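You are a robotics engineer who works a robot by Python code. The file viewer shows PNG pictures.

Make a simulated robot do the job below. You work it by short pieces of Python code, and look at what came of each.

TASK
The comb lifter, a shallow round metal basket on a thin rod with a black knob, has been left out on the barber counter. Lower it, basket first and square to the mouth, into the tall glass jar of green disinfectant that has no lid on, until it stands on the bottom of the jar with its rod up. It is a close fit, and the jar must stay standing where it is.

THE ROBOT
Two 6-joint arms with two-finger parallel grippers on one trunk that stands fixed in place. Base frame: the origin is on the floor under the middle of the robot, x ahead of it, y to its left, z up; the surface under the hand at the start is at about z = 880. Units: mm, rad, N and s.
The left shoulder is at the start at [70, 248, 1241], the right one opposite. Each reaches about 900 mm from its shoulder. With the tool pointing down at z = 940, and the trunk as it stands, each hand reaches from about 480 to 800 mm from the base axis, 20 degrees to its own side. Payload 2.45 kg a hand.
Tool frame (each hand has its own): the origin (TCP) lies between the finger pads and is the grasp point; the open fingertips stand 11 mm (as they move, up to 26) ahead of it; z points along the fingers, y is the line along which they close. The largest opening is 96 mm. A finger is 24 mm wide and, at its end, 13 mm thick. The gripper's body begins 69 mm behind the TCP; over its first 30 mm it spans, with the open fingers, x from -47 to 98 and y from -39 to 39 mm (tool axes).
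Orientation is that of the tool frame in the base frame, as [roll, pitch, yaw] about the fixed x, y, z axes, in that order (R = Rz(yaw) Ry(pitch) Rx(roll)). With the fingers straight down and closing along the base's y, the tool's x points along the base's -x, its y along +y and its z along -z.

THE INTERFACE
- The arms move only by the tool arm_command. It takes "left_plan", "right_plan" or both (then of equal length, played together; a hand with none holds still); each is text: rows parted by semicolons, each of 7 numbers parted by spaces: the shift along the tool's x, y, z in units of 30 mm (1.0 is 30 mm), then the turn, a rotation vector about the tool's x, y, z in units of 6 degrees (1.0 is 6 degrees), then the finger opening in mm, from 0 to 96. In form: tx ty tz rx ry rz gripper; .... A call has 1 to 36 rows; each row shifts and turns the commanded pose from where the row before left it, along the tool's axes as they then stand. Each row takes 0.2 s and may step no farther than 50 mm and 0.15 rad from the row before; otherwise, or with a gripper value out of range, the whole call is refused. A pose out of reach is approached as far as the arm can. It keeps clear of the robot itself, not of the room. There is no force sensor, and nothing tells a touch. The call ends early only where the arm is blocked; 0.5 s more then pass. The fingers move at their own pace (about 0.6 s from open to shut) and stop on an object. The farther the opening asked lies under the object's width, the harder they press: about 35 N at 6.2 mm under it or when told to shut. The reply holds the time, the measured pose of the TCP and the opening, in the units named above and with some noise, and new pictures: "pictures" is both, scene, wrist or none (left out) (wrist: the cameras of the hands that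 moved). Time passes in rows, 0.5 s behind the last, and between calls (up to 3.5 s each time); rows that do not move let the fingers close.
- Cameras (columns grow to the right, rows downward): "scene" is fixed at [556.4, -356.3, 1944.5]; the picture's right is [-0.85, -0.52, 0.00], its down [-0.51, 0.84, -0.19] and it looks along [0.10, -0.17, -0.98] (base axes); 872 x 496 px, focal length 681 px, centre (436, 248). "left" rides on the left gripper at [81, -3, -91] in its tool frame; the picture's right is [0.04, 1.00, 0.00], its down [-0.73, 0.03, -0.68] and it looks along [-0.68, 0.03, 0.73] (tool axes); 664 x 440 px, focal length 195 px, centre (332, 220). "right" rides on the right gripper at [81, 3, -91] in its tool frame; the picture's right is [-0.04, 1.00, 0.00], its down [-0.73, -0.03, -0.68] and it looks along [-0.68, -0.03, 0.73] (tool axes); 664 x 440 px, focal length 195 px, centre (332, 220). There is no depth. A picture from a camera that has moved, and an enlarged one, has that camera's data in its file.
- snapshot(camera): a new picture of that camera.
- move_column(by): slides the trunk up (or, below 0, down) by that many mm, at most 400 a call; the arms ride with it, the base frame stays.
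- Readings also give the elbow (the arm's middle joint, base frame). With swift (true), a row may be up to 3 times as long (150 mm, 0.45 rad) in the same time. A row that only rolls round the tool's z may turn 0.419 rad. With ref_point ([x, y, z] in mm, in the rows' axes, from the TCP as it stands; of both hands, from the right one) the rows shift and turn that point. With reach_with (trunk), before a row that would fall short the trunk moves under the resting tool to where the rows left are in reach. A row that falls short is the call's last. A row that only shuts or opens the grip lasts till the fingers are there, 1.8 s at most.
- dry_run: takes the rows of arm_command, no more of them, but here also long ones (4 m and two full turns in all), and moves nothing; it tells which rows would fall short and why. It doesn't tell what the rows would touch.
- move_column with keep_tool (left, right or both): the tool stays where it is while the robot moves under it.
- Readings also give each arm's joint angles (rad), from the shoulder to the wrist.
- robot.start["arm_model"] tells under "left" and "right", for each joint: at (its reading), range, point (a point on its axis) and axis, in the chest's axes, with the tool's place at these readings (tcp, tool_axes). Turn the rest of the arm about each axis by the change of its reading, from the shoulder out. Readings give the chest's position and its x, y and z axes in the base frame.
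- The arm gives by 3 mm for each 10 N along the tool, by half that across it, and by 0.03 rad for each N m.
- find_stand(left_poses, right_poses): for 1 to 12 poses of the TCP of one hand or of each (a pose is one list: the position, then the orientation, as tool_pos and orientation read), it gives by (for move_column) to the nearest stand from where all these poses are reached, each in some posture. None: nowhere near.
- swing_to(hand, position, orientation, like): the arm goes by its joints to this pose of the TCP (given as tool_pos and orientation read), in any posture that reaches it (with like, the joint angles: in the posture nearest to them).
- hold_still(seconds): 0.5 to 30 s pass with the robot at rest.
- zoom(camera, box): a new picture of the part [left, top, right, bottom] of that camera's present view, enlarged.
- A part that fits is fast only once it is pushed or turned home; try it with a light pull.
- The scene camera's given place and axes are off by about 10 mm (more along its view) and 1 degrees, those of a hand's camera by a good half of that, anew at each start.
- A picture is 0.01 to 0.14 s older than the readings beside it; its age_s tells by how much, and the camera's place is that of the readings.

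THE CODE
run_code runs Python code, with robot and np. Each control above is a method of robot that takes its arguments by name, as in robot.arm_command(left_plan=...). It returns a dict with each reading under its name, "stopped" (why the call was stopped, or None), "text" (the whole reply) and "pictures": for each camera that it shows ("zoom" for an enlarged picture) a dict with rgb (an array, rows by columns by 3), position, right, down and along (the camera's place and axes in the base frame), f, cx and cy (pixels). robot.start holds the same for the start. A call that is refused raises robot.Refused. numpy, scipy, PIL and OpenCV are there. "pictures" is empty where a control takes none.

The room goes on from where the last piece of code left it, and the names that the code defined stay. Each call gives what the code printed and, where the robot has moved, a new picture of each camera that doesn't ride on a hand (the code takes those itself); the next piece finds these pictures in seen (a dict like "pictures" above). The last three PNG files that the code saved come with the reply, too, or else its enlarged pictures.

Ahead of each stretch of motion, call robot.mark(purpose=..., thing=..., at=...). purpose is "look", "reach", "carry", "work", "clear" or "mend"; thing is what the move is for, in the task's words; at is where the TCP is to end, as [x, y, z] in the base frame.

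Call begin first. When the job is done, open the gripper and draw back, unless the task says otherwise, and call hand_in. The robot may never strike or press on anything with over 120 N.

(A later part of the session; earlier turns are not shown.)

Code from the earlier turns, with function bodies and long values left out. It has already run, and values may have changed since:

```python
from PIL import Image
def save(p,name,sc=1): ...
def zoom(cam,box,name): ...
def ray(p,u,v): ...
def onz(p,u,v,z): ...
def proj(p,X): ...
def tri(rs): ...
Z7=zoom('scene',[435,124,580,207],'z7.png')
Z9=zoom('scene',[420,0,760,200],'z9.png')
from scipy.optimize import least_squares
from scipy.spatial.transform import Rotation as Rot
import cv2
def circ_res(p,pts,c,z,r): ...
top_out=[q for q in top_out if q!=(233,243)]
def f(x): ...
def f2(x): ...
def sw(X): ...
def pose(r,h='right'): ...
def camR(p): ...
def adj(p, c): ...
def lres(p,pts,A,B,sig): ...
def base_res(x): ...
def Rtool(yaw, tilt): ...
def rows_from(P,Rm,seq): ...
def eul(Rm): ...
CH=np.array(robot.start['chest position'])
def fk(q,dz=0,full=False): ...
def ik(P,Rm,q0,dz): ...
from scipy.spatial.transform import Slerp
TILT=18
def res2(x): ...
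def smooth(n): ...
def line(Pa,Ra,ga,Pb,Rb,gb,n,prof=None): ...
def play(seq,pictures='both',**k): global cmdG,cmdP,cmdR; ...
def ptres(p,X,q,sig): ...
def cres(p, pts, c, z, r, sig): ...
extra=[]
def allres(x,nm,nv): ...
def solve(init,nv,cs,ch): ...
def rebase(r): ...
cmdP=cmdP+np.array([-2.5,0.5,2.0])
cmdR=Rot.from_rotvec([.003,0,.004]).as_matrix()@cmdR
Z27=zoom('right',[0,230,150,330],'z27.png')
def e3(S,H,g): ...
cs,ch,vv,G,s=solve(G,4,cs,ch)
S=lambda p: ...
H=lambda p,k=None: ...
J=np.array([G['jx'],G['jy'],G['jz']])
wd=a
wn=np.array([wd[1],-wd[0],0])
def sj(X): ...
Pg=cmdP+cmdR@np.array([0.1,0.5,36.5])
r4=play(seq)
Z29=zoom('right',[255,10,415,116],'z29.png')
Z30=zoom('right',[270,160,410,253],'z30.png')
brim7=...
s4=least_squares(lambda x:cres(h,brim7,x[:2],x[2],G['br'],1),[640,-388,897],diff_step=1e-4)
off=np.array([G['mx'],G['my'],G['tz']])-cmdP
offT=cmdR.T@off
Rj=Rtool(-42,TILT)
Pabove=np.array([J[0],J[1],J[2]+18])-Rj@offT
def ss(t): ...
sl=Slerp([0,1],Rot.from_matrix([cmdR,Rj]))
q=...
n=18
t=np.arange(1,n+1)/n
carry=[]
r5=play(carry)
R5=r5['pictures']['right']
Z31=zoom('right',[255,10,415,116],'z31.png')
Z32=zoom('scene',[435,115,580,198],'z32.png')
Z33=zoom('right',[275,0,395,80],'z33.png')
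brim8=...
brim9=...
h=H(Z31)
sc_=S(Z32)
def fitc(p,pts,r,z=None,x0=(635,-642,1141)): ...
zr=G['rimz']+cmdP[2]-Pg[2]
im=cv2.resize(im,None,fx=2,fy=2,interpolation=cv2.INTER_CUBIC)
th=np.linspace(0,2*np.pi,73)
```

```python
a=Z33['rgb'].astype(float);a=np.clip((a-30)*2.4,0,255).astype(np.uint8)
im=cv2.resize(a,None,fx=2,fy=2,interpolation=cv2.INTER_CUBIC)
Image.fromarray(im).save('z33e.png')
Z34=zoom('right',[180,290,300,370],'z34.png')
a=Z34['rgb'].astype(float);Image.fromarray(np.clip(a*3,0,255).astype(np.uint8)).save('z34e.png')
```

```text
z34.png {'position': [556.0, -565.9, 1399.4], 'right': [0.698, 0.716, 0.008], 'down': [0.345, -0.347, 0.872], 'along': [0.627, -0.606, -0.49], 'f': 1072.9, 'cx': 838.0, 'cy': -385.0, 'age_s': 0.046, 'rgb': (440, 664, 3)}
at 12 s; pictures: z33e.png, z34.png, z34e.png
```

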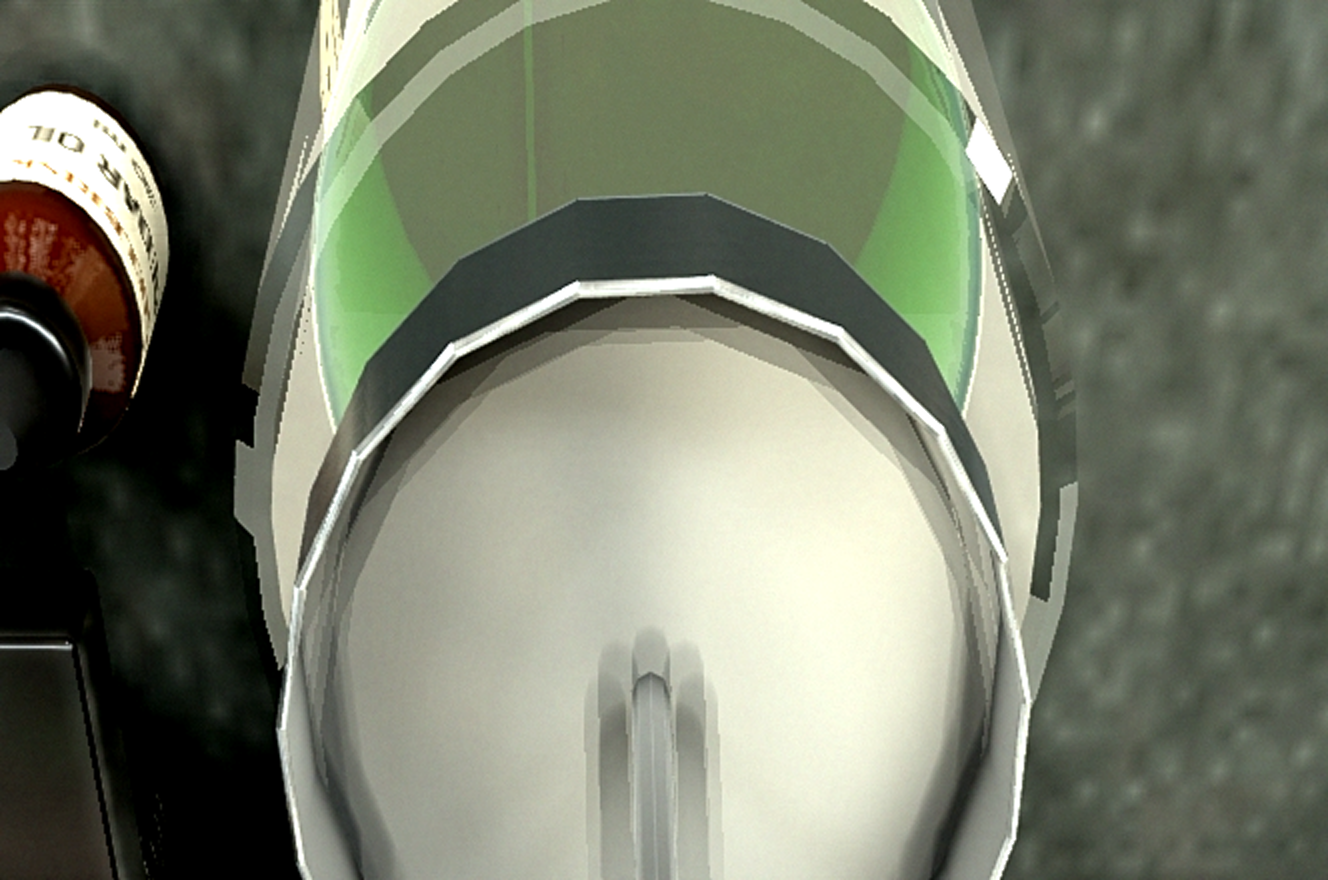

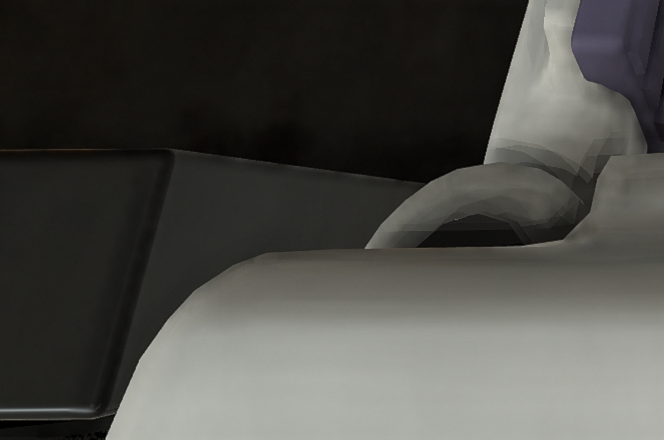

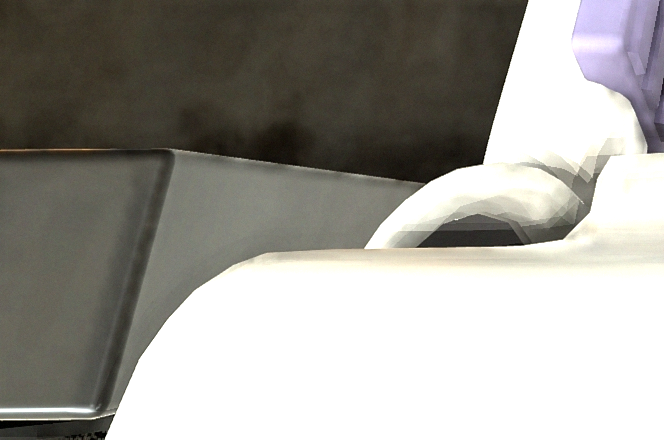

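```python
ro=np.array([(455,0),(428,20),(358,92),(302,185),(262,285),(243,385),(235,440),(234,513),(277,668),(845,0),(910,42),(978,120),(1058,300),(1074,400),(1078,483),(1072,560),(1055,640)])/2
ri=np.array([(610,3),(535,25),(452,75),(385,143),(273,460),(272,530),(715,2),(790,25),(870,75),(940,148),(1040,470),(1035,560)])/2
def e4(S,H,g):
    j=[g['jx'],g['jy']];b=[g['bx'],g['by']];hh=g['rimz']-g['tz']
    r=cres(H(Z33,4),ro,j,g['jz'],g['jo'],2.5)+cres(H(Z33,4),ri,j,g['jz']-1.5,g['ji'],3)
    r+=cres(H(Z31,4),brim8,b,g['bz'],g['br'],2)+cres(S(Z32),brim9,b,g['bz'],g['br'],2)
    r+=ptres(H(Z31,4),[*b,g['bz']-hh+2],[328,217],3)+ptres(S(Z32),[*b,g['bz']-hh+2],[449,250],3)
    r+=cres(S(Z32),[(283,322),(315,370),(361,404),(416,424),(473,426),(528,411)],b,g['bz']-hh,g['br'],3)
    r+=[(g['bz']-g['rimz']-(r5['right_tool_pos'][2]-r4['right_tool_pos'][2]))/1.5]
    c=[g['c1x'],g['c1y'],g['c1z']]
    r+=ptres(S(Z32),c,[742,206],4)+ptres(H(Z31,4),c,[109,202],2)+ptres(H(Z27,3),c,[75,230],4)
    c=[g['c2x'],g['c2y'],g['c2z']]
    r+=ptres(S(Z9),c,[483,104],3)+ptres(H(Z34,4),c,[98,412],6)+[(g['c2x']-g['c1x'])/2,(g['c2y']-g['c1y'])/2]
    d=[g['dx'],g['dy']]
    r+=ptres(H(R5,4),[*d,g['pin']],[569.5,45],1.5)
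    return r
extra[:]=[e3,e4]
init=dict(G);init.update(bx=635,by=-643,bz=1143,c1x=588,c1y=-678,c1z=1146,c2x=588,c2y=-678,c2z=1412)
cs,ch,vv,G,s=solve(init,5,cs,ch);print(np.round(s.fun[326:],1))
J=np.array([G['jx'],G['jy'],G['jz']]);print('jar - basket',J[:2]-[G['bx'],G['by']],'basket bottom over rim',G['bz']-(G['rimz']-G['tz'])-G['jz'])
print(sj([G['c1x'],G['c1y'],G['c1z']]),sj([G['c2x'],G['c2y'],G['c2z']]))
for nme,pj,pb,ptsj,ptsb in (('hand',H(Z33,4),H(Z31,4),ro,brim8),('scene',S(Z7),S(Z32),top_out,brim9)):
    print(nme,fitc(pj,ptsj,G['jo'],G['jz']),fitc(pb,ptsb,G['br'],G['bz']))
print('knob',onz(H(Z30,4) if False else dict(H(R5,4)),338.3,201.5,G['bz']+(G['ktop']+G['ksh'])/2-G['rimz']))
```

```text
cs [ 0.956  0.303  5.618  0.008 -0.014  0.007] ch [-3.398  2.859  2.194  0.016 -0.006  0.006]
[[-0.958  0.84  -0.07  -0.001 -0.001 -0.001]
 [ 0.093 -0.235 -0.053  0.     0.     0.   ]
 [-0.439 -0.555 -0.636  0.    -0.001 -0.001]
 [ 1.366 -0.553  0.074  0.001  0.     0.001]
 [ 0.013  0.382  0.195 -0.     0.001  0.   ]]
{'tz': (878.7, 1.6), 'lx': (716.9, 1.1), 'ly': (-354.2, 0.5), 'rimz': (899.8, 1.5), 'br': (37.9, 0.1), 'ktop': (1086.6, 1.2), 'kr': (8.8, 0.1), 'dx': (1008.3, 1.8), 'dy': (-341.9, 1.0), 'dz': (893.4, 1.9), 'pin': (920.8, 1.8), 'jx': (632.9, 1.0), 'jy': (-638.1, 0.9), 'jz': (1102.8, 1.3), 'jo': (45.9, 0.2), 'ji': (42.1, 0.2), 'ksh': (1076.0, 1.3), 'mx': (639.1, 0.9), 'my': (-387.2, 0.5), 'fl': (883.3, 1.7), 'bx': (634.4, 1.0), 'by': (-640.9, 1.0), 'bz': (1147.1, 1.5), 'c1x': (586.5, 1.0), 'c1y': (-673.1, 1.1), 'c1z': (1146.3, 1.4), 'c2x': (585.7, 1.1), 'c2y': (-672.9, 1.4), 'c2z': (1410.8, 1.4)}
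rms 0.5591596129107472 max 3.1771873430822475 418 420
[-1.  -1.1 -1.1 -0.5 -0.5  0.  -0.5 -0.7  2.4  1.5  0.  -0.3 -0.5 -0.3 -0.5 -0.7 -0.6  0.9  0.7  0.4  0.2 -0.1 -0.4  0.6  0.5  0.3 -0.1 -0.2 -0.4  0.1  0.2
 -0.2 -0.1  0.2  0.   0.  -0.4 -0.4 -0.2  0.6  0.2  0.1 -0.3 -0.1 -0.5  0.5  0.3  0.1 -0.4  0.1 -0.  -0.8 -0.2  0.1  0.5 -0.2 -0.8 -0.8 -0.   0.6  0.6 -0.3
 -0.4 -0.2  0.1  0.1 -0.6 -0.2 -0.6 -0.4  1.5 -0.1 -0.1  0.2 -0.1  0.1 -0.1 -0.1 -0.2  1.  -0.8 -0.   0.   0.1 -0.6 -0.4  0.4 -0.   0.2  0.  -0.4  0.1  3.2
  1.3]
jar - basket [-1.489  2.887] basket bottom over rim 23.126963757269777
[  57.513    8.468 1146.276] [  57.964    9.152 1410.796]
hand (array([ 632.8, -637.9]), np.float64(5.9)) (array([ 634.5, -640.9]), np.float64(1.2))
scene (array([ 633.1, -637.9]), np.float64(4.6)) (array([ 634.4, -641. ]), np.float64(1.8))
knob [ 631.42  -638.591 1328.611]
at 12 s; pictures: none, as the robot has not moved
```

```python
hh=G['rimz']-G['tz']
Bnow=np.array([G['bx'],G['by'],G['bz']-hh])
offT=cmdR.T@(Bnow-cmdP)
Rj2=Rtool(-42,TILT-1.0)
Bt=np.array([J[0],J[1],J[2]+6]);Pt=Bt-Rj2@offT;print(Pt,Pt-cmdP)
r6=play(line(cmdP,cmdR,10,Pt,Rj2,10,4))
R6=r6['pictures']['right']
Z35=zoom('right',[255,0,415,106],'z35.png')
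Z36=zoom('scene',[435,115,580,198],'z36.png')
def overlay(p,q,circs,name,sc=2):
    im=cv2.resize(np.clip((p['rgb'].astype(float)-20)*1.7,0,255).astype(np.uint8),None,fx=sc,fy=sc,interpolation=cv2.INTER_CUBIC)
    th=np.linspace(0,2*np.pi,73)
    for c,rr,col in circs:
        U=proj(q,np.stack([c[0]+rr*np.cos(th),c[1]+rr*np.sin(th),0*th+c[2]],1))
        for u in U: cv2.circle(im,(int(round(sc*u[0])),int(round(sc*u[1]))),2,col,-1)
    Image.fromarray(im).save(name)
circs=[(J,G['jo'],(255,0,0)),(Bt+[0,0,hh],G['br'],(0,0,255))]
overlay(Z35,H(Z35,4),circs,'z35o.png');overlay(Z36,S(Z36),circs,'z36o.png')
```

```text
[ 634.159 -638.208 1320.253] [  1.253   0.418 -17.112]
stopped None t 13.1 P [ 633.3 -637.2 1321.6] err [-0.9  1.   1.3] rot err [ 0.004  0.002 -0.   ] open 17.4 q [2.405, 0.632, 0.0, 0.925, -0.574, -1.115, 0.401] chest [5.4, -1.4, 1345.1]
z35.png {'position': [558.5, -564.6, 1382.3], 'right': [0.697, 0.717, 0.014], 'down': [0.355, -0.362, 0.862], 'along': [0.623, -0.596, -0.506], 'f': 809.6, 'cx': 319.6, 'cy': 913.0, 'age_s': 0.05, 'rgb': (440, 664, 3)}
z36.png {'position': [556.4, -356.3, 1944.5], 'right': [-0.854, -0.521, 0.0], 'down': [-0.511, 0.837, -0.194], 'along': [0.101, -0.166, -0.981], 'f': 4071.8, 'cx': 8.7, 'cy': 794.8, 'age_s': 0.03, 'rgb': (496, 872, 3)}
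at 13 s; pictures: scene, z36.png, z35o.png, z36o.png
```

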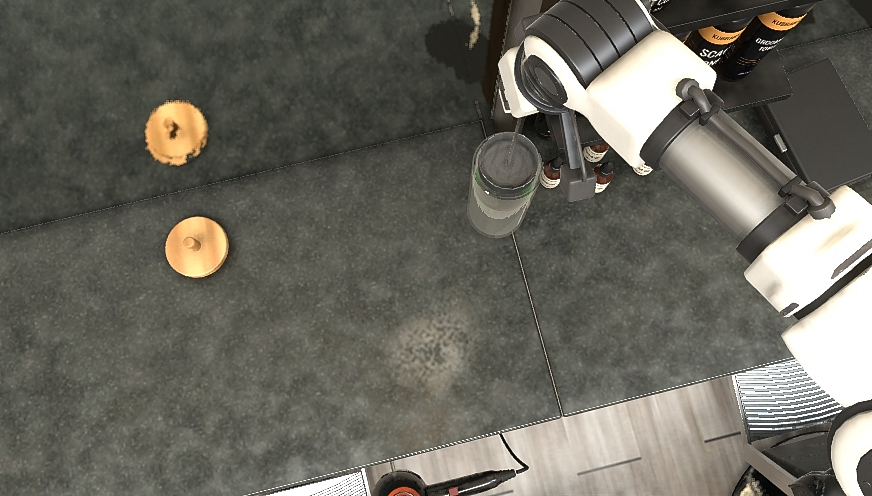

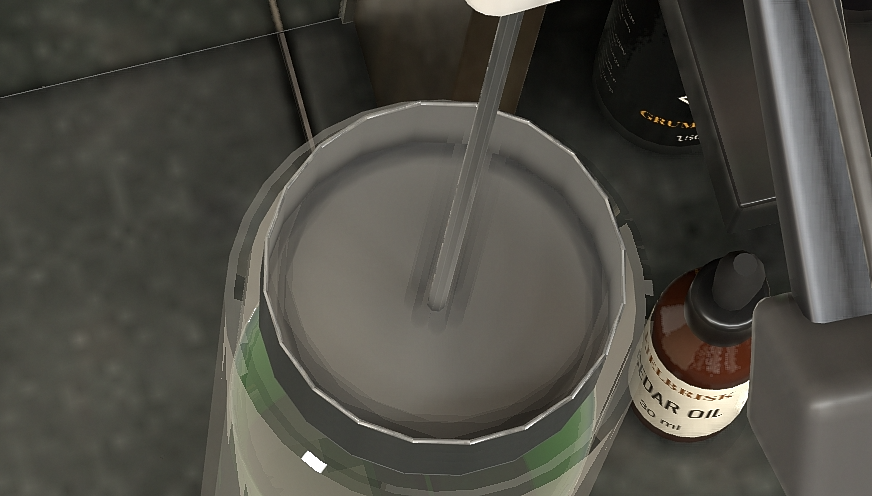

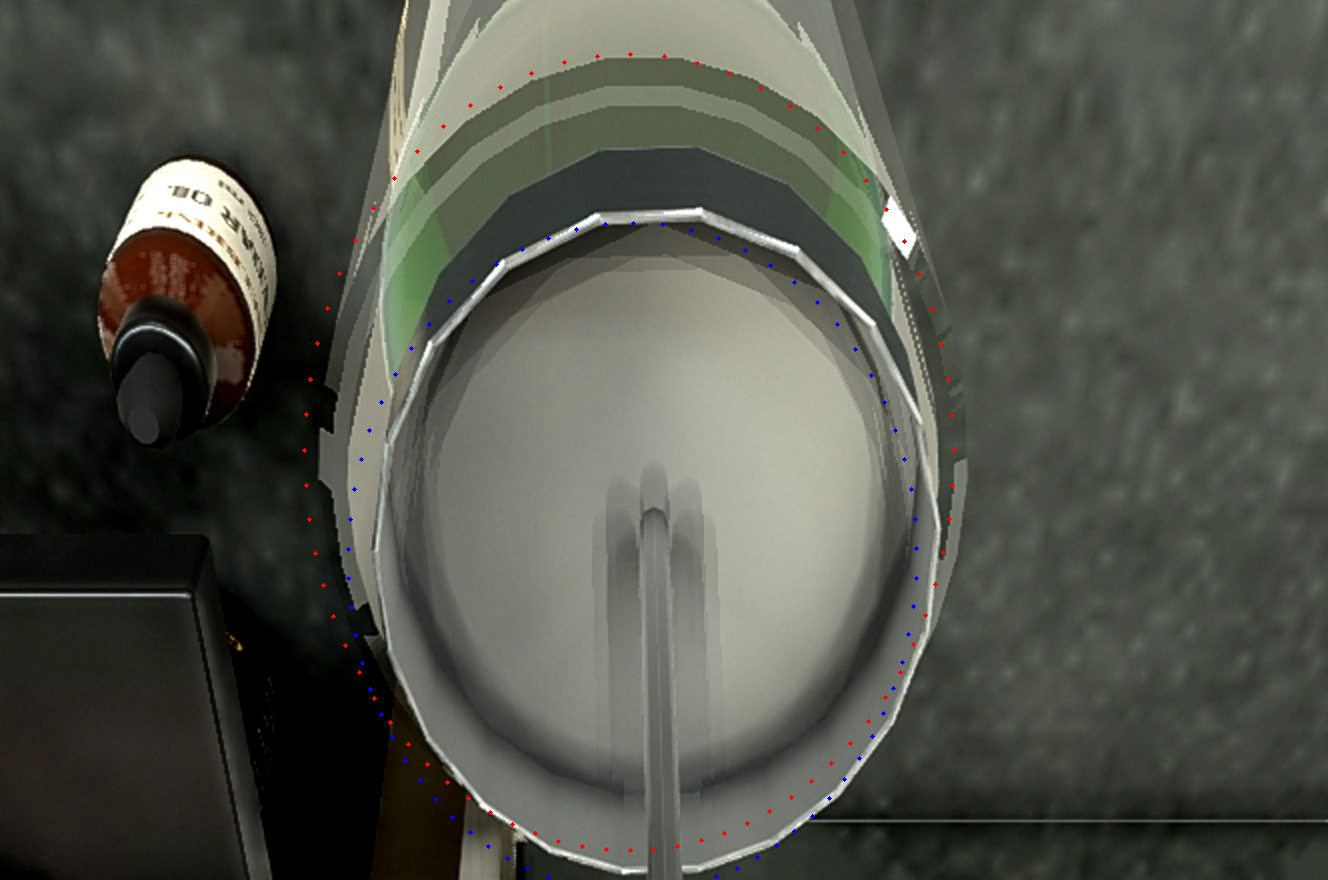

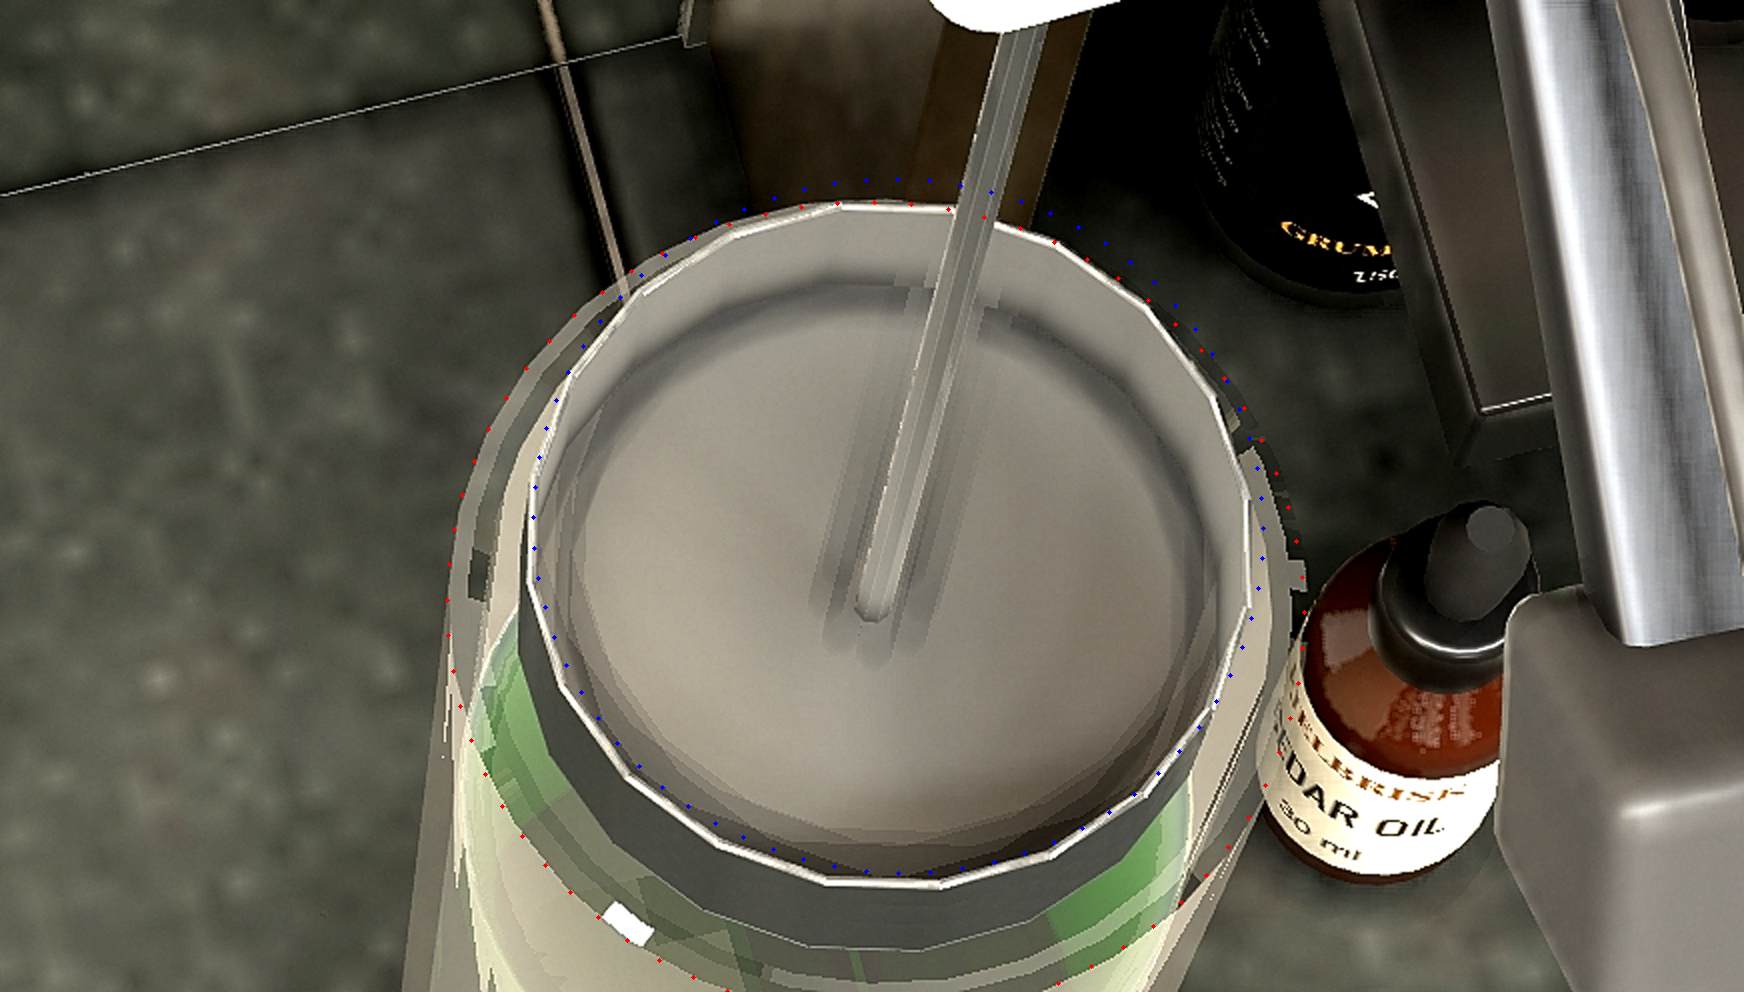

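```python
P=cmdP.copy();seq=[]
for a,dz in ((.6,1),(1,3.5),(1,8),(1,15),(1,24),(1,33),(1,38)):
    seq.append((P+np.array([-0.3*a,-1.7*a,-dz]),cmdR,10))
r7=play(seq)
R7=r7['pictures']['right']
Z37=zoom('right',[255,0,415,106],'z37.png')
Z38=zoom('scene',[435,124,580,207],'z38.png')
Bt=Bt-[0,0,38]
circs=[(J,G['jo'],(255,0,0)),(Bt+[0,0,hh],G['br'],(0,0,255))]
overlay(Z37,H(Z37,4),circs,'z37o.png');overlay(Z38,S(Z38),circs,'z38o.png')
```

```text
stopped None t 15.0 P [ 634.  -640.7 1282.8] err [ 0.1 -0.8  0.5] rot err [ 0.002  0.    -0.   ] open 17.4 q [2.372, 0.654, 0.0, 0.979, -0.592, -1.031, 0.424] chest [5.3, -1.4, 1345.1]
z37.png {'position': [559.7, -568.6, 1346.0], 'right': [0.697, 0.717, 0.013], 'down': [0.354, -0.36, 0.863], 'along': [0.623, -0.597, -0.505], 'f': 809.6, 'cx': 319.6, 'cy': 913.0, 'age_s': 0.055, 'rgb': (440, 664, 3)}
z38.png {'position': [556.4, -356.3, 1944.5], 'right': [-0.854, -0.521, 0.0], 'down': [-0.511, 0.837, -0.194], 'along': [0.101, -0.166, -0.981], 'f': 4071.8, 'cx': 8.7, 'cy': 741.0, 'age_s': 0.036, 'rgb': (496, 872, 3)}
at 15 s; pictures: scene, z38.png, z37o.png, z38o.png
```

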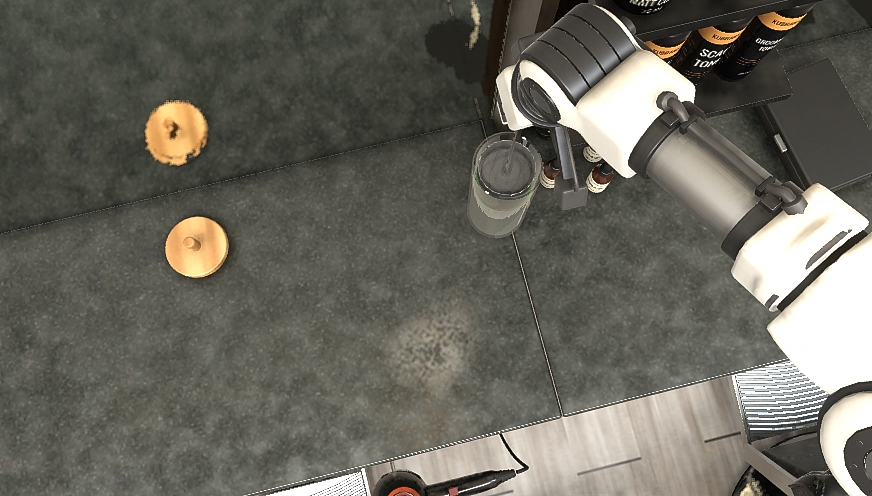

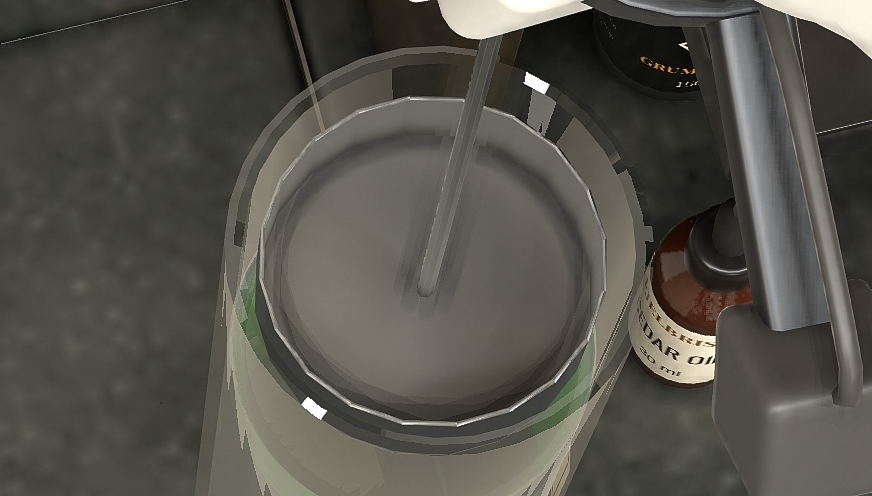

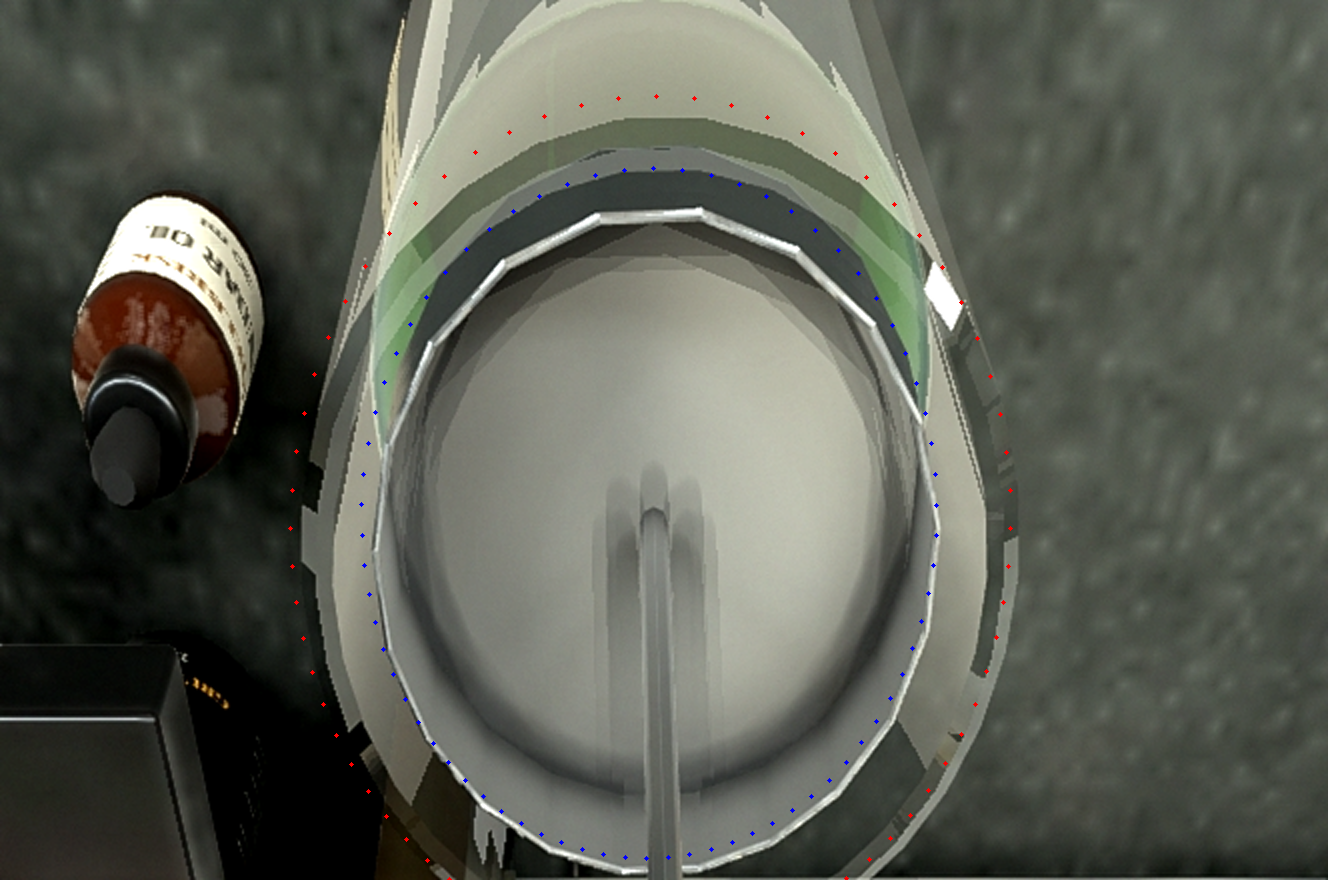

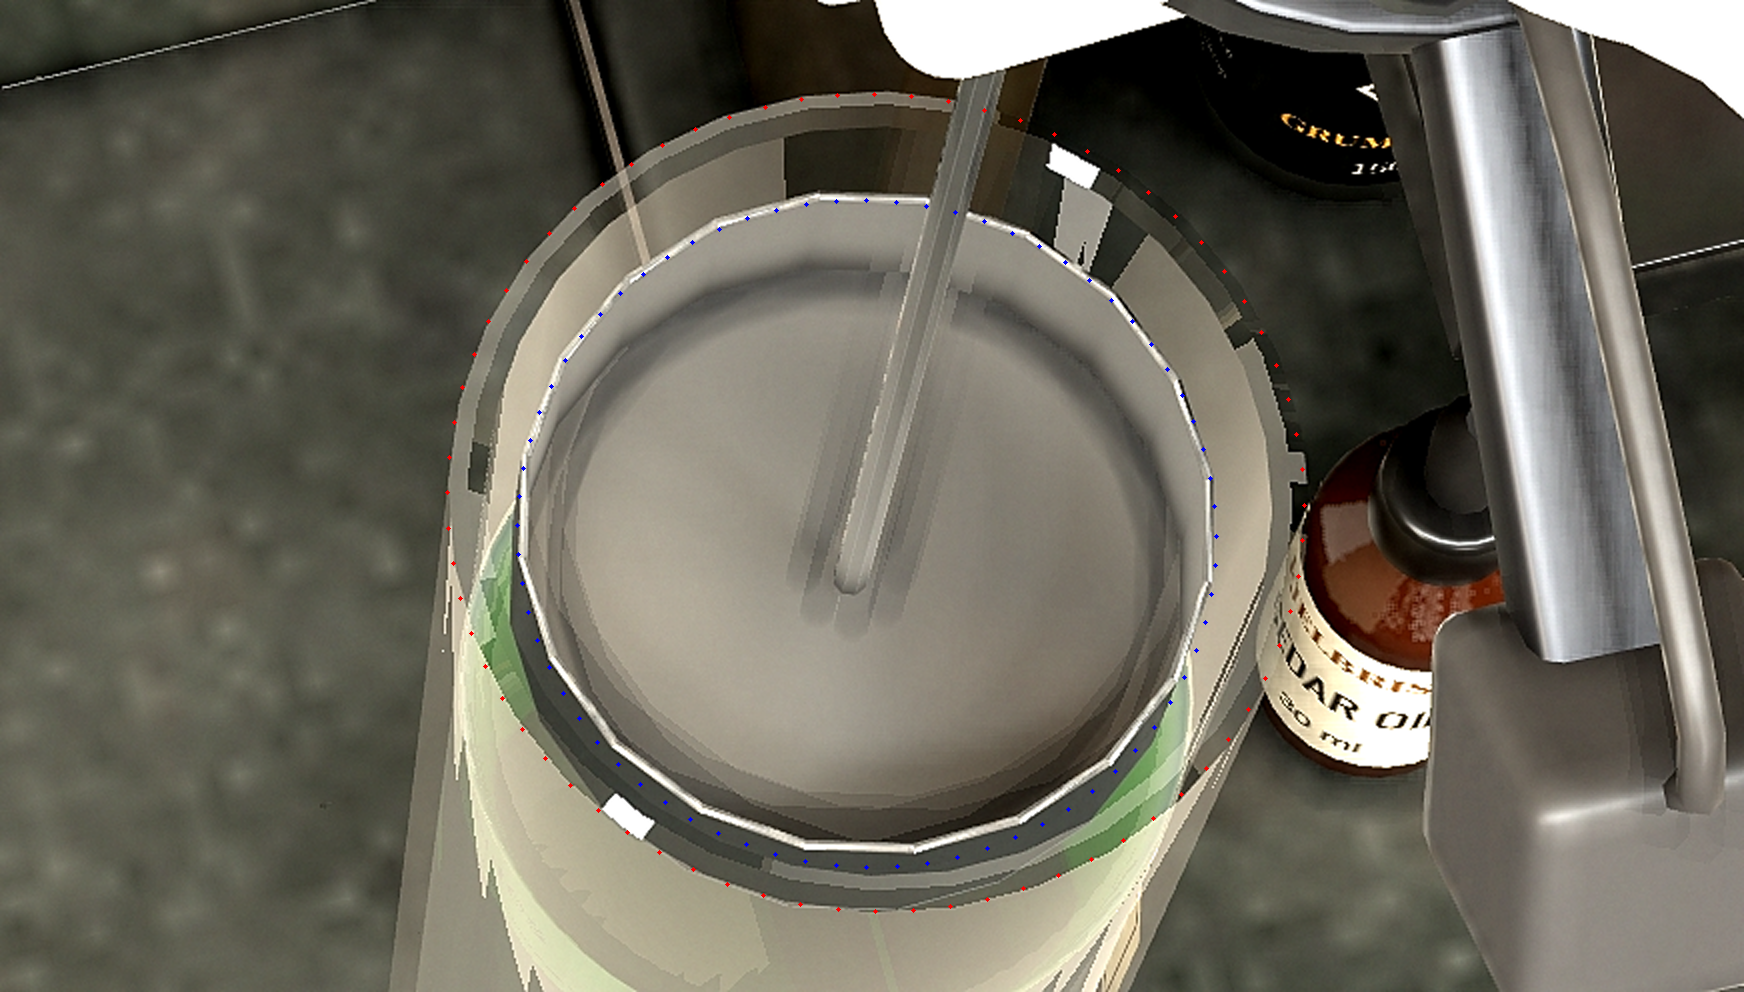

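```python
P=cmdP.copy();Pend=np.array([P[0]-0.6,P[1]+0.8,1097.5])
steps=np.array([5,11,16,19,20,20,20,19,17,14,10,6.5,4,2,1.2]);prof=np.cumsum(steps)/steps.sum()
seq=[(np.r_[P[:2]+(Pend-P)[:2]*min(1,s_*4),P[2]+(Pend[2]-P[2])*s_],cmdR,10) for s_ in prof]
robot.mark(purpose='carry',thing='comb lifter',at=Pend.round().tolist())
r8=play(seq)
R8=r8['pictures']['right'];save(R8,'r8.png',2)
Z39=zoom('right',[255,0,415,106],'z39.png')
Z40=zoom('right',[270,160,410,253],'z40.png')
```

```text
stopped None t 18.2 P [ 633.3 -637.8 1101.3] err [0.  1.3 3.8] rot err [ 0.002  0.001 -0.003] open 17.4 q [2.084, 0.688, 0.0, 1.08, -0.56, -0.663, 0.473] chest [5.6, -1.6, 1345.6]
r8.png {'position': [558.6, -566.2, 1161.7], 'right': [0.698, 0.716, 0.013], 'down': [0.352, -0.36, 0.864], 'along': [0.623, -0.599, -0.503], 'f': 195.1, 'cx': 332.0, 'cy': 220.0, 'age_s': 0.032, 'rgb': (440, 664, 3)}
z39.png {'position': [558.6, -566.2, 1161.7], 'right': [0.698, 0.716, 0.013], 'down': [0.352, -0.36, 0.864], 'along': [0.623, -0.599, -0.503], 'f': 809.6, 'cx': 319.6, 'cy': 913.0, 'age_s': 0.032, 'rgb': (440, 664, 3)}
z40.png {'position': [558.6, -566.2, 1161.7], 'right': [0.698, 0.716, 0.013], 'down': [0.352, -0.36, 0.864], 'along': [0.623, -0.599, -0.503], 'f': 922.9, 'cx': 294.2, 'cy': 283.9, 'age_s': 0.032, 'rgb': (440, 664, 3)}
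at 18 s; pictures: scene, r8.png, z39.png, z40.png
```

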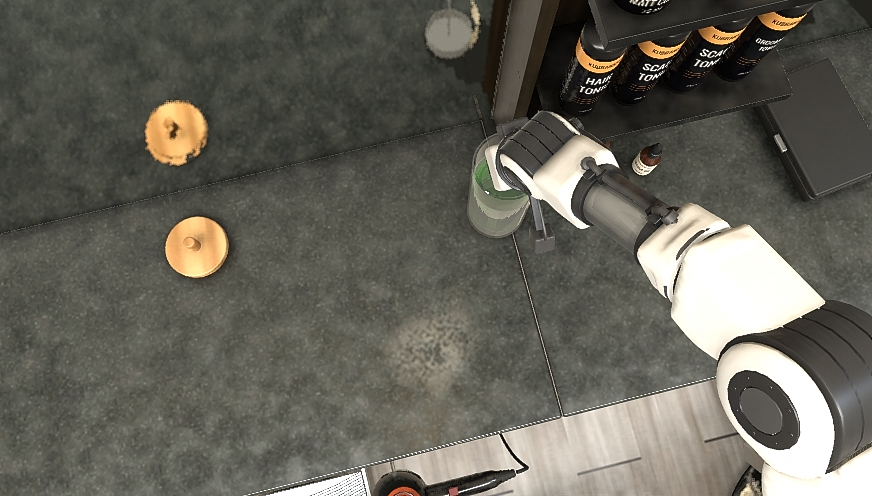

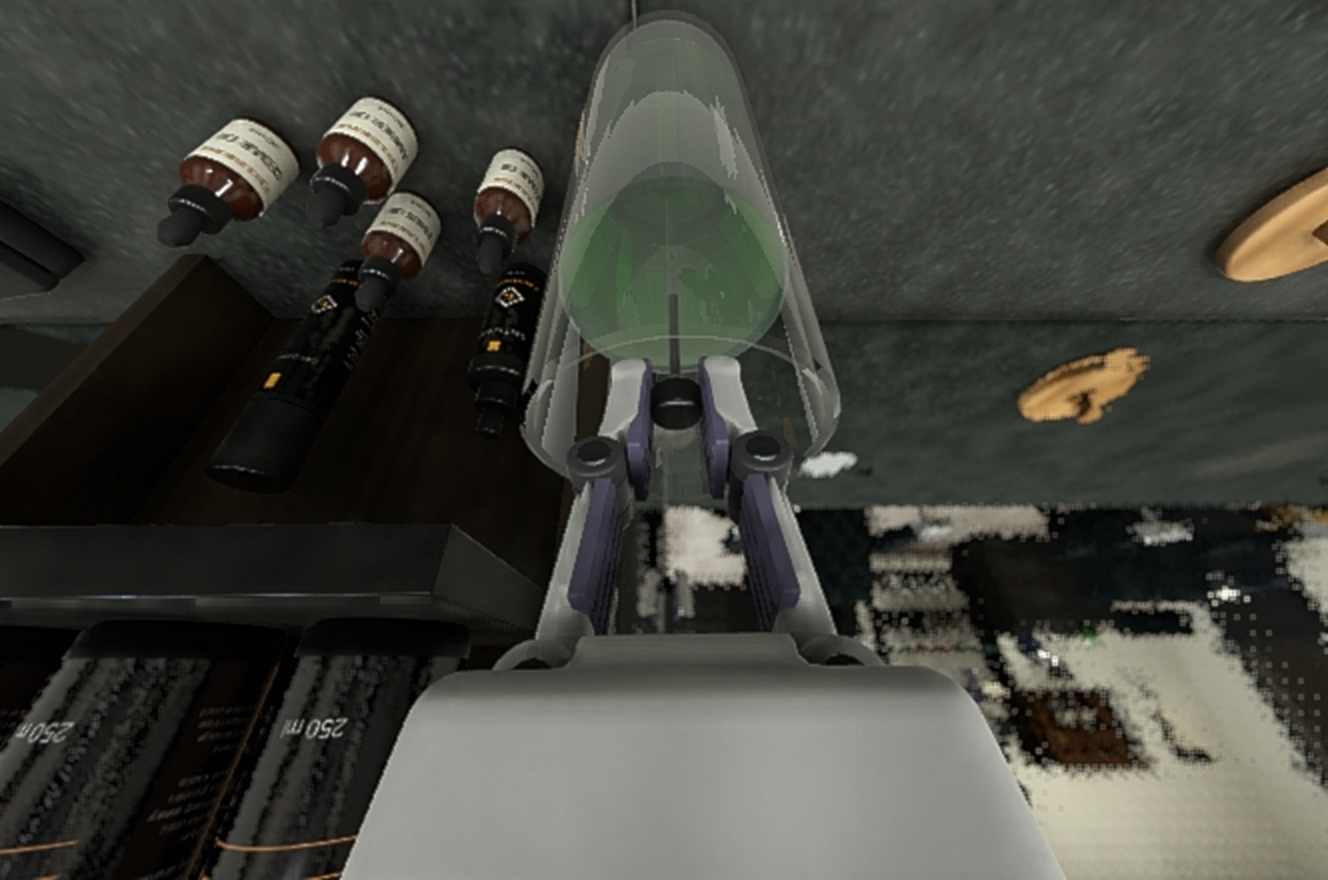

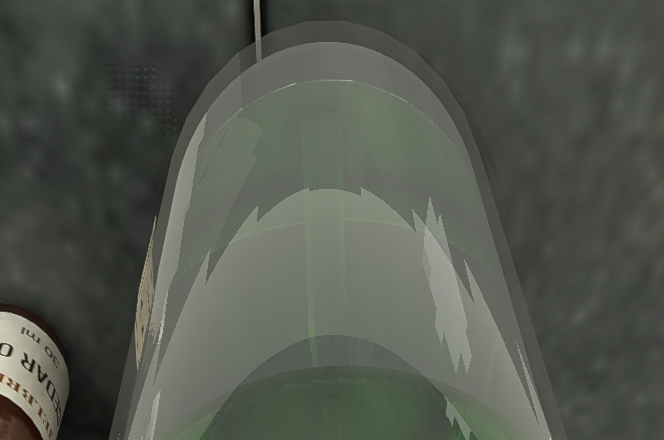

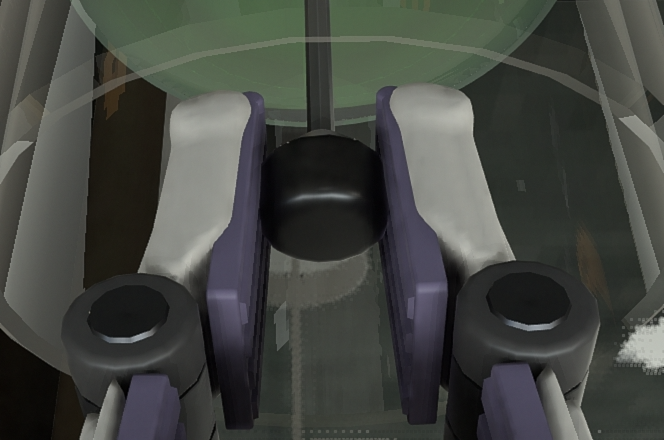

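```python
for r_,c in ((r4,1092.75),(r5,1337.37),(r6,1320.25),(r7,1282.25),(r8,1097.5)):
    p,_=fk(np.array(r_['right_joint angles']),r_['chest position'][2]-CH[2]);Pm,Rm=pose(r_)
    pc=np.array(r_['pictures']['right']['position'])-Rm@[81,3,-91.]
    print('fk',round(p[2]-c,1),'tcp',round(Pm[2]-c,1),'cam',round(pc[2]-c,1))
h=H(Z39)
foot=[(330,21),(290,26),(250,44),(215,78),(370,24),(410,46),(445,80)]
inner=[(330,42),(290,47),(260,61),(370,47),(410,70),(230,87)]
liq=[(335,80),(300,83),(270,93),(380,87),(410,103),(245,108)]
print('foot',fitc(h,foot,G['jo'],G['tz']),J)
jf=fitc(h,foot,G['jo'],G['tz'])[0]
for nme,pt,rr in (('inner',inner,G['ji']),('liq',liq,G['ji']),('liq',liq,G['ji']-1),('liq',liq,G['br'])):
    s_=least_squares(lambda x:cres(h,pt,jf,x[0],rr,1),[885.],diff_step=1e-4);print(nme,rr,s_.x-G['tz'],np.abs(s_.fun).max())
a=Z39['rgb'].astype(float);Image.fromarray(np.clip((a-60)*4,0,255).astype(np.uint8)).resize((1328,880),Image.LANCZOS).save('z39e.png')
Z41=zoom('scene',[400,0,545,83],'z41.png')
```

```text
fk 2.3 tcp -0.8 cam -1.5
fk 4.1 tcp 0.3 cam 0.5
fk 3.6 tcp 1.3 cam -1.7
fk 4.2 tcp 0.5 cam 0.2
fk 6.1 tcp 3.8 cam 0.7
foot (array([ 635.3, -637.6]), np.float64(1.7)) [ 632.941 -638.061 1102.845]
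inner 42.10945778665965 [-1.175] 1.5230683069777222
liq 42.10945778665965 [27.712] 1.4186211517173222
liq 41.10945778665965 [23.017] 1.9118014090701134
liq 37.891489716860406 [7.718] 4.1604034272741615
z41.png {'position': [556.4, -356.3, 1944.5], 'right': [-0.854, -0.521, 0.0], 'down': [-0.511, 0.837, -0.194], 'along': [0.101, -0.166, -0.981], 'f': 4071.8, 'cx': 217.9, 'cy': 1482.0, 'age_s': 0.045, 'rgb': (496, 872, 3)}
at 18 s; pictures: z39e.png, z41.png
```

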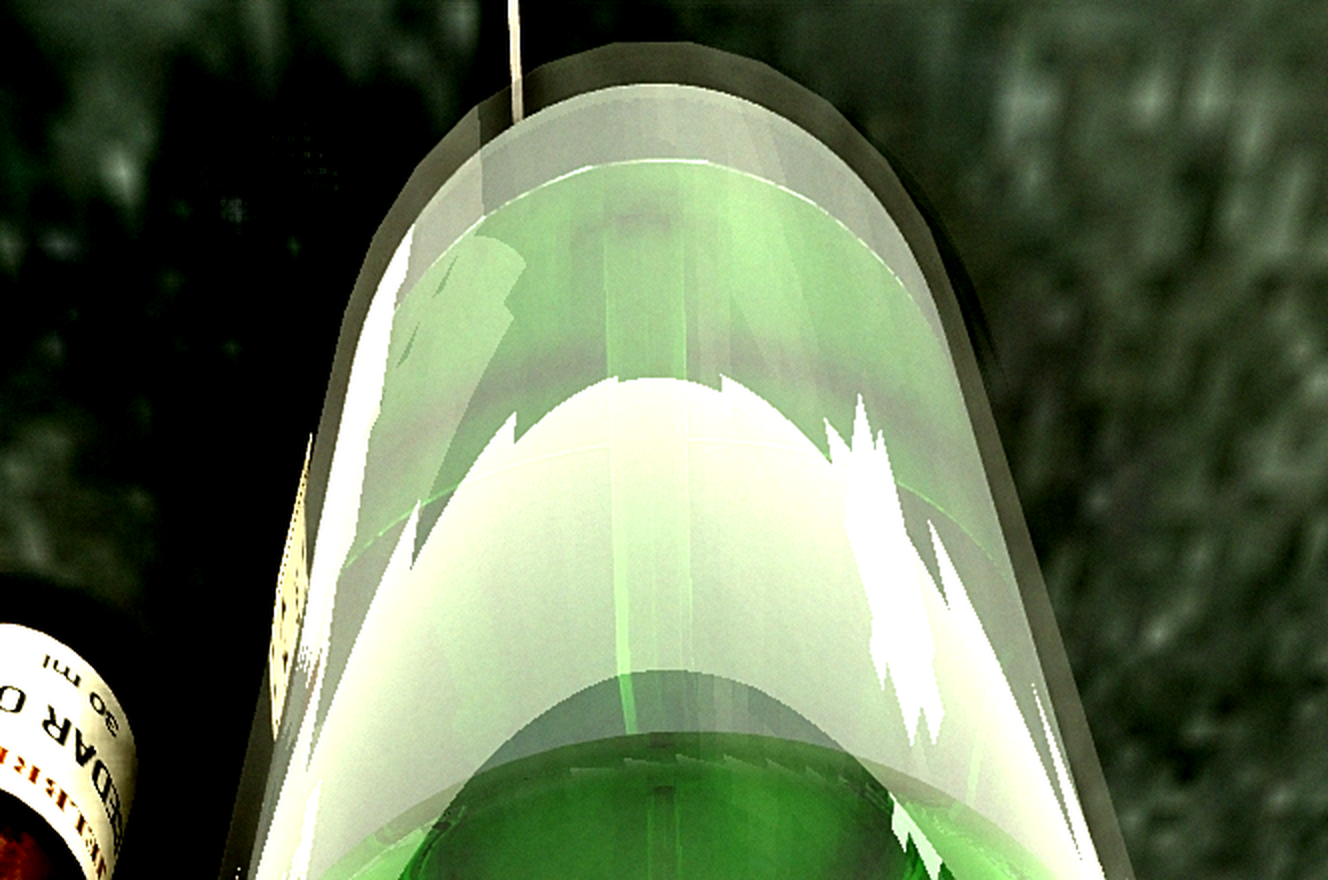

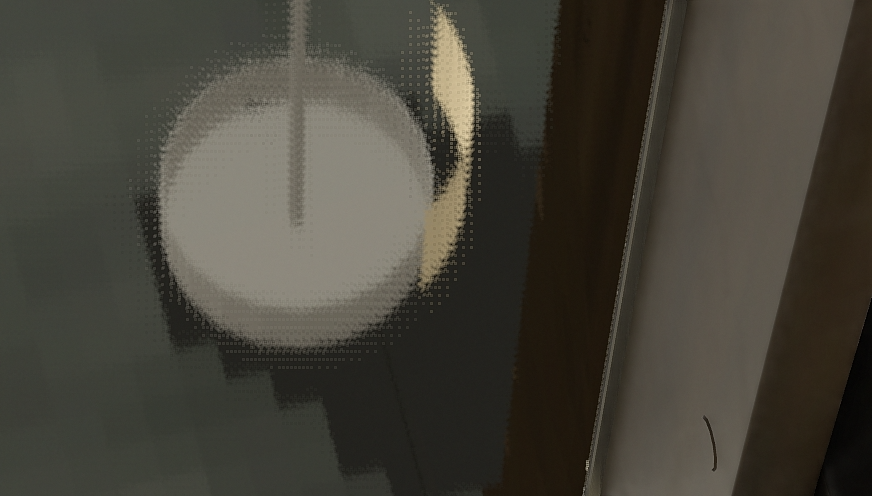

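```python
P=cmdP.copy();back=130*wn-30*wd
Pfin=P+back+[0,0,105]
robot.mark(purpose='clear',thing='comb lifter',at=Pfin.round().tolist())
seq=[(P,cmdR,32)]
n=11
for u in np.arange(1,n+1)/n:
    a=ss((u-0.42)/0.58);b=ss(u/0.85)
    g=32 if a<0.55 else min(96,32+64*(a-0.4)/0.6)
    seq.append((P+back*a+[0,0,105*b],cmdR,g))
for q_,_,g in seq: print(np.round(sj(q_)),round(g))
print(robot.dry_run(right_plan=rows_from(cmdP,cmdR,seq))['text'])
r9=play(seq)
R9=r9['pictures']['right'];save(R9,'r9.png',2)
Z42=zoom('scene',[440,115,580,250],'z42.png')
Z43=zoom('right',[220,70,460,270],'z43.png')
```

```text
[   1.   -1. 1098.] 32
[   1.   -1. 1101.] 32
[   1.   -1. 1110.] 32
[   1.   -1. 1123.] 32
[   1.   -1. 1139.] 32
[   0.    0. 1155.] 32
[  -3.   15. 1172.] 32
[  -9.   40. 1186.] 32
[ -16.   70. 1197.] 32
[ -22.   99. 1202.] 71
[ -27.  120. 1202.] 89
[ -29.  129. 1202.] 96
every row is in reach
stopped None t 21.3 P [ 560.3 -525.9 1205.1] err [-1.5  0.6  2.6] rot err [-0.004 -0.002 -0.009] open 96.1 q [2.587, 0.695, 0.0, 1.698, -1.093, -0.742, 1.075] chest [6.0, -1.9, 1345.5]
r9.png {'position': [486.1, -453.9, 1265.4], 'right': [0.702, 0.712, 0.01], 'down': [0.35, -0.357, 0.866], 'along': [0.62, -0.605, -0.5], 'f': 195.1, 'cx': 332.0, 'cy': 220.0, 'age_s': 0.024, 'rgb': (440, 664, 3)}
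z42.png {'position': [556.4, -356.3, 1944.5], 'right': [-0.854, -0.521, 0.0], 'down': [-0.511, 0.837, -0.194], 'along': [0.101, -0.166, -0.981], 'f': 2503.4, 'cx': 164.1, 'cy': 488.7, 'age_s': 0.038, 'rgb': (496, 872, 3)}
z43.png {'position': [486.1, -453.9, 1265.4], 'right': [0.702, 0.712, 0.01], 'down': [0.35, -0.357, 0.866], 'along': [0.62, -0.605, -0.5], 'f': 429.2, 'cx': 314.4, 'cy': 330.0, 'age_s': 0.024, 'rgb': (440, 664, 3)}
at 21 s; pictures: scene, r9.png, z42.png, z43.png
```

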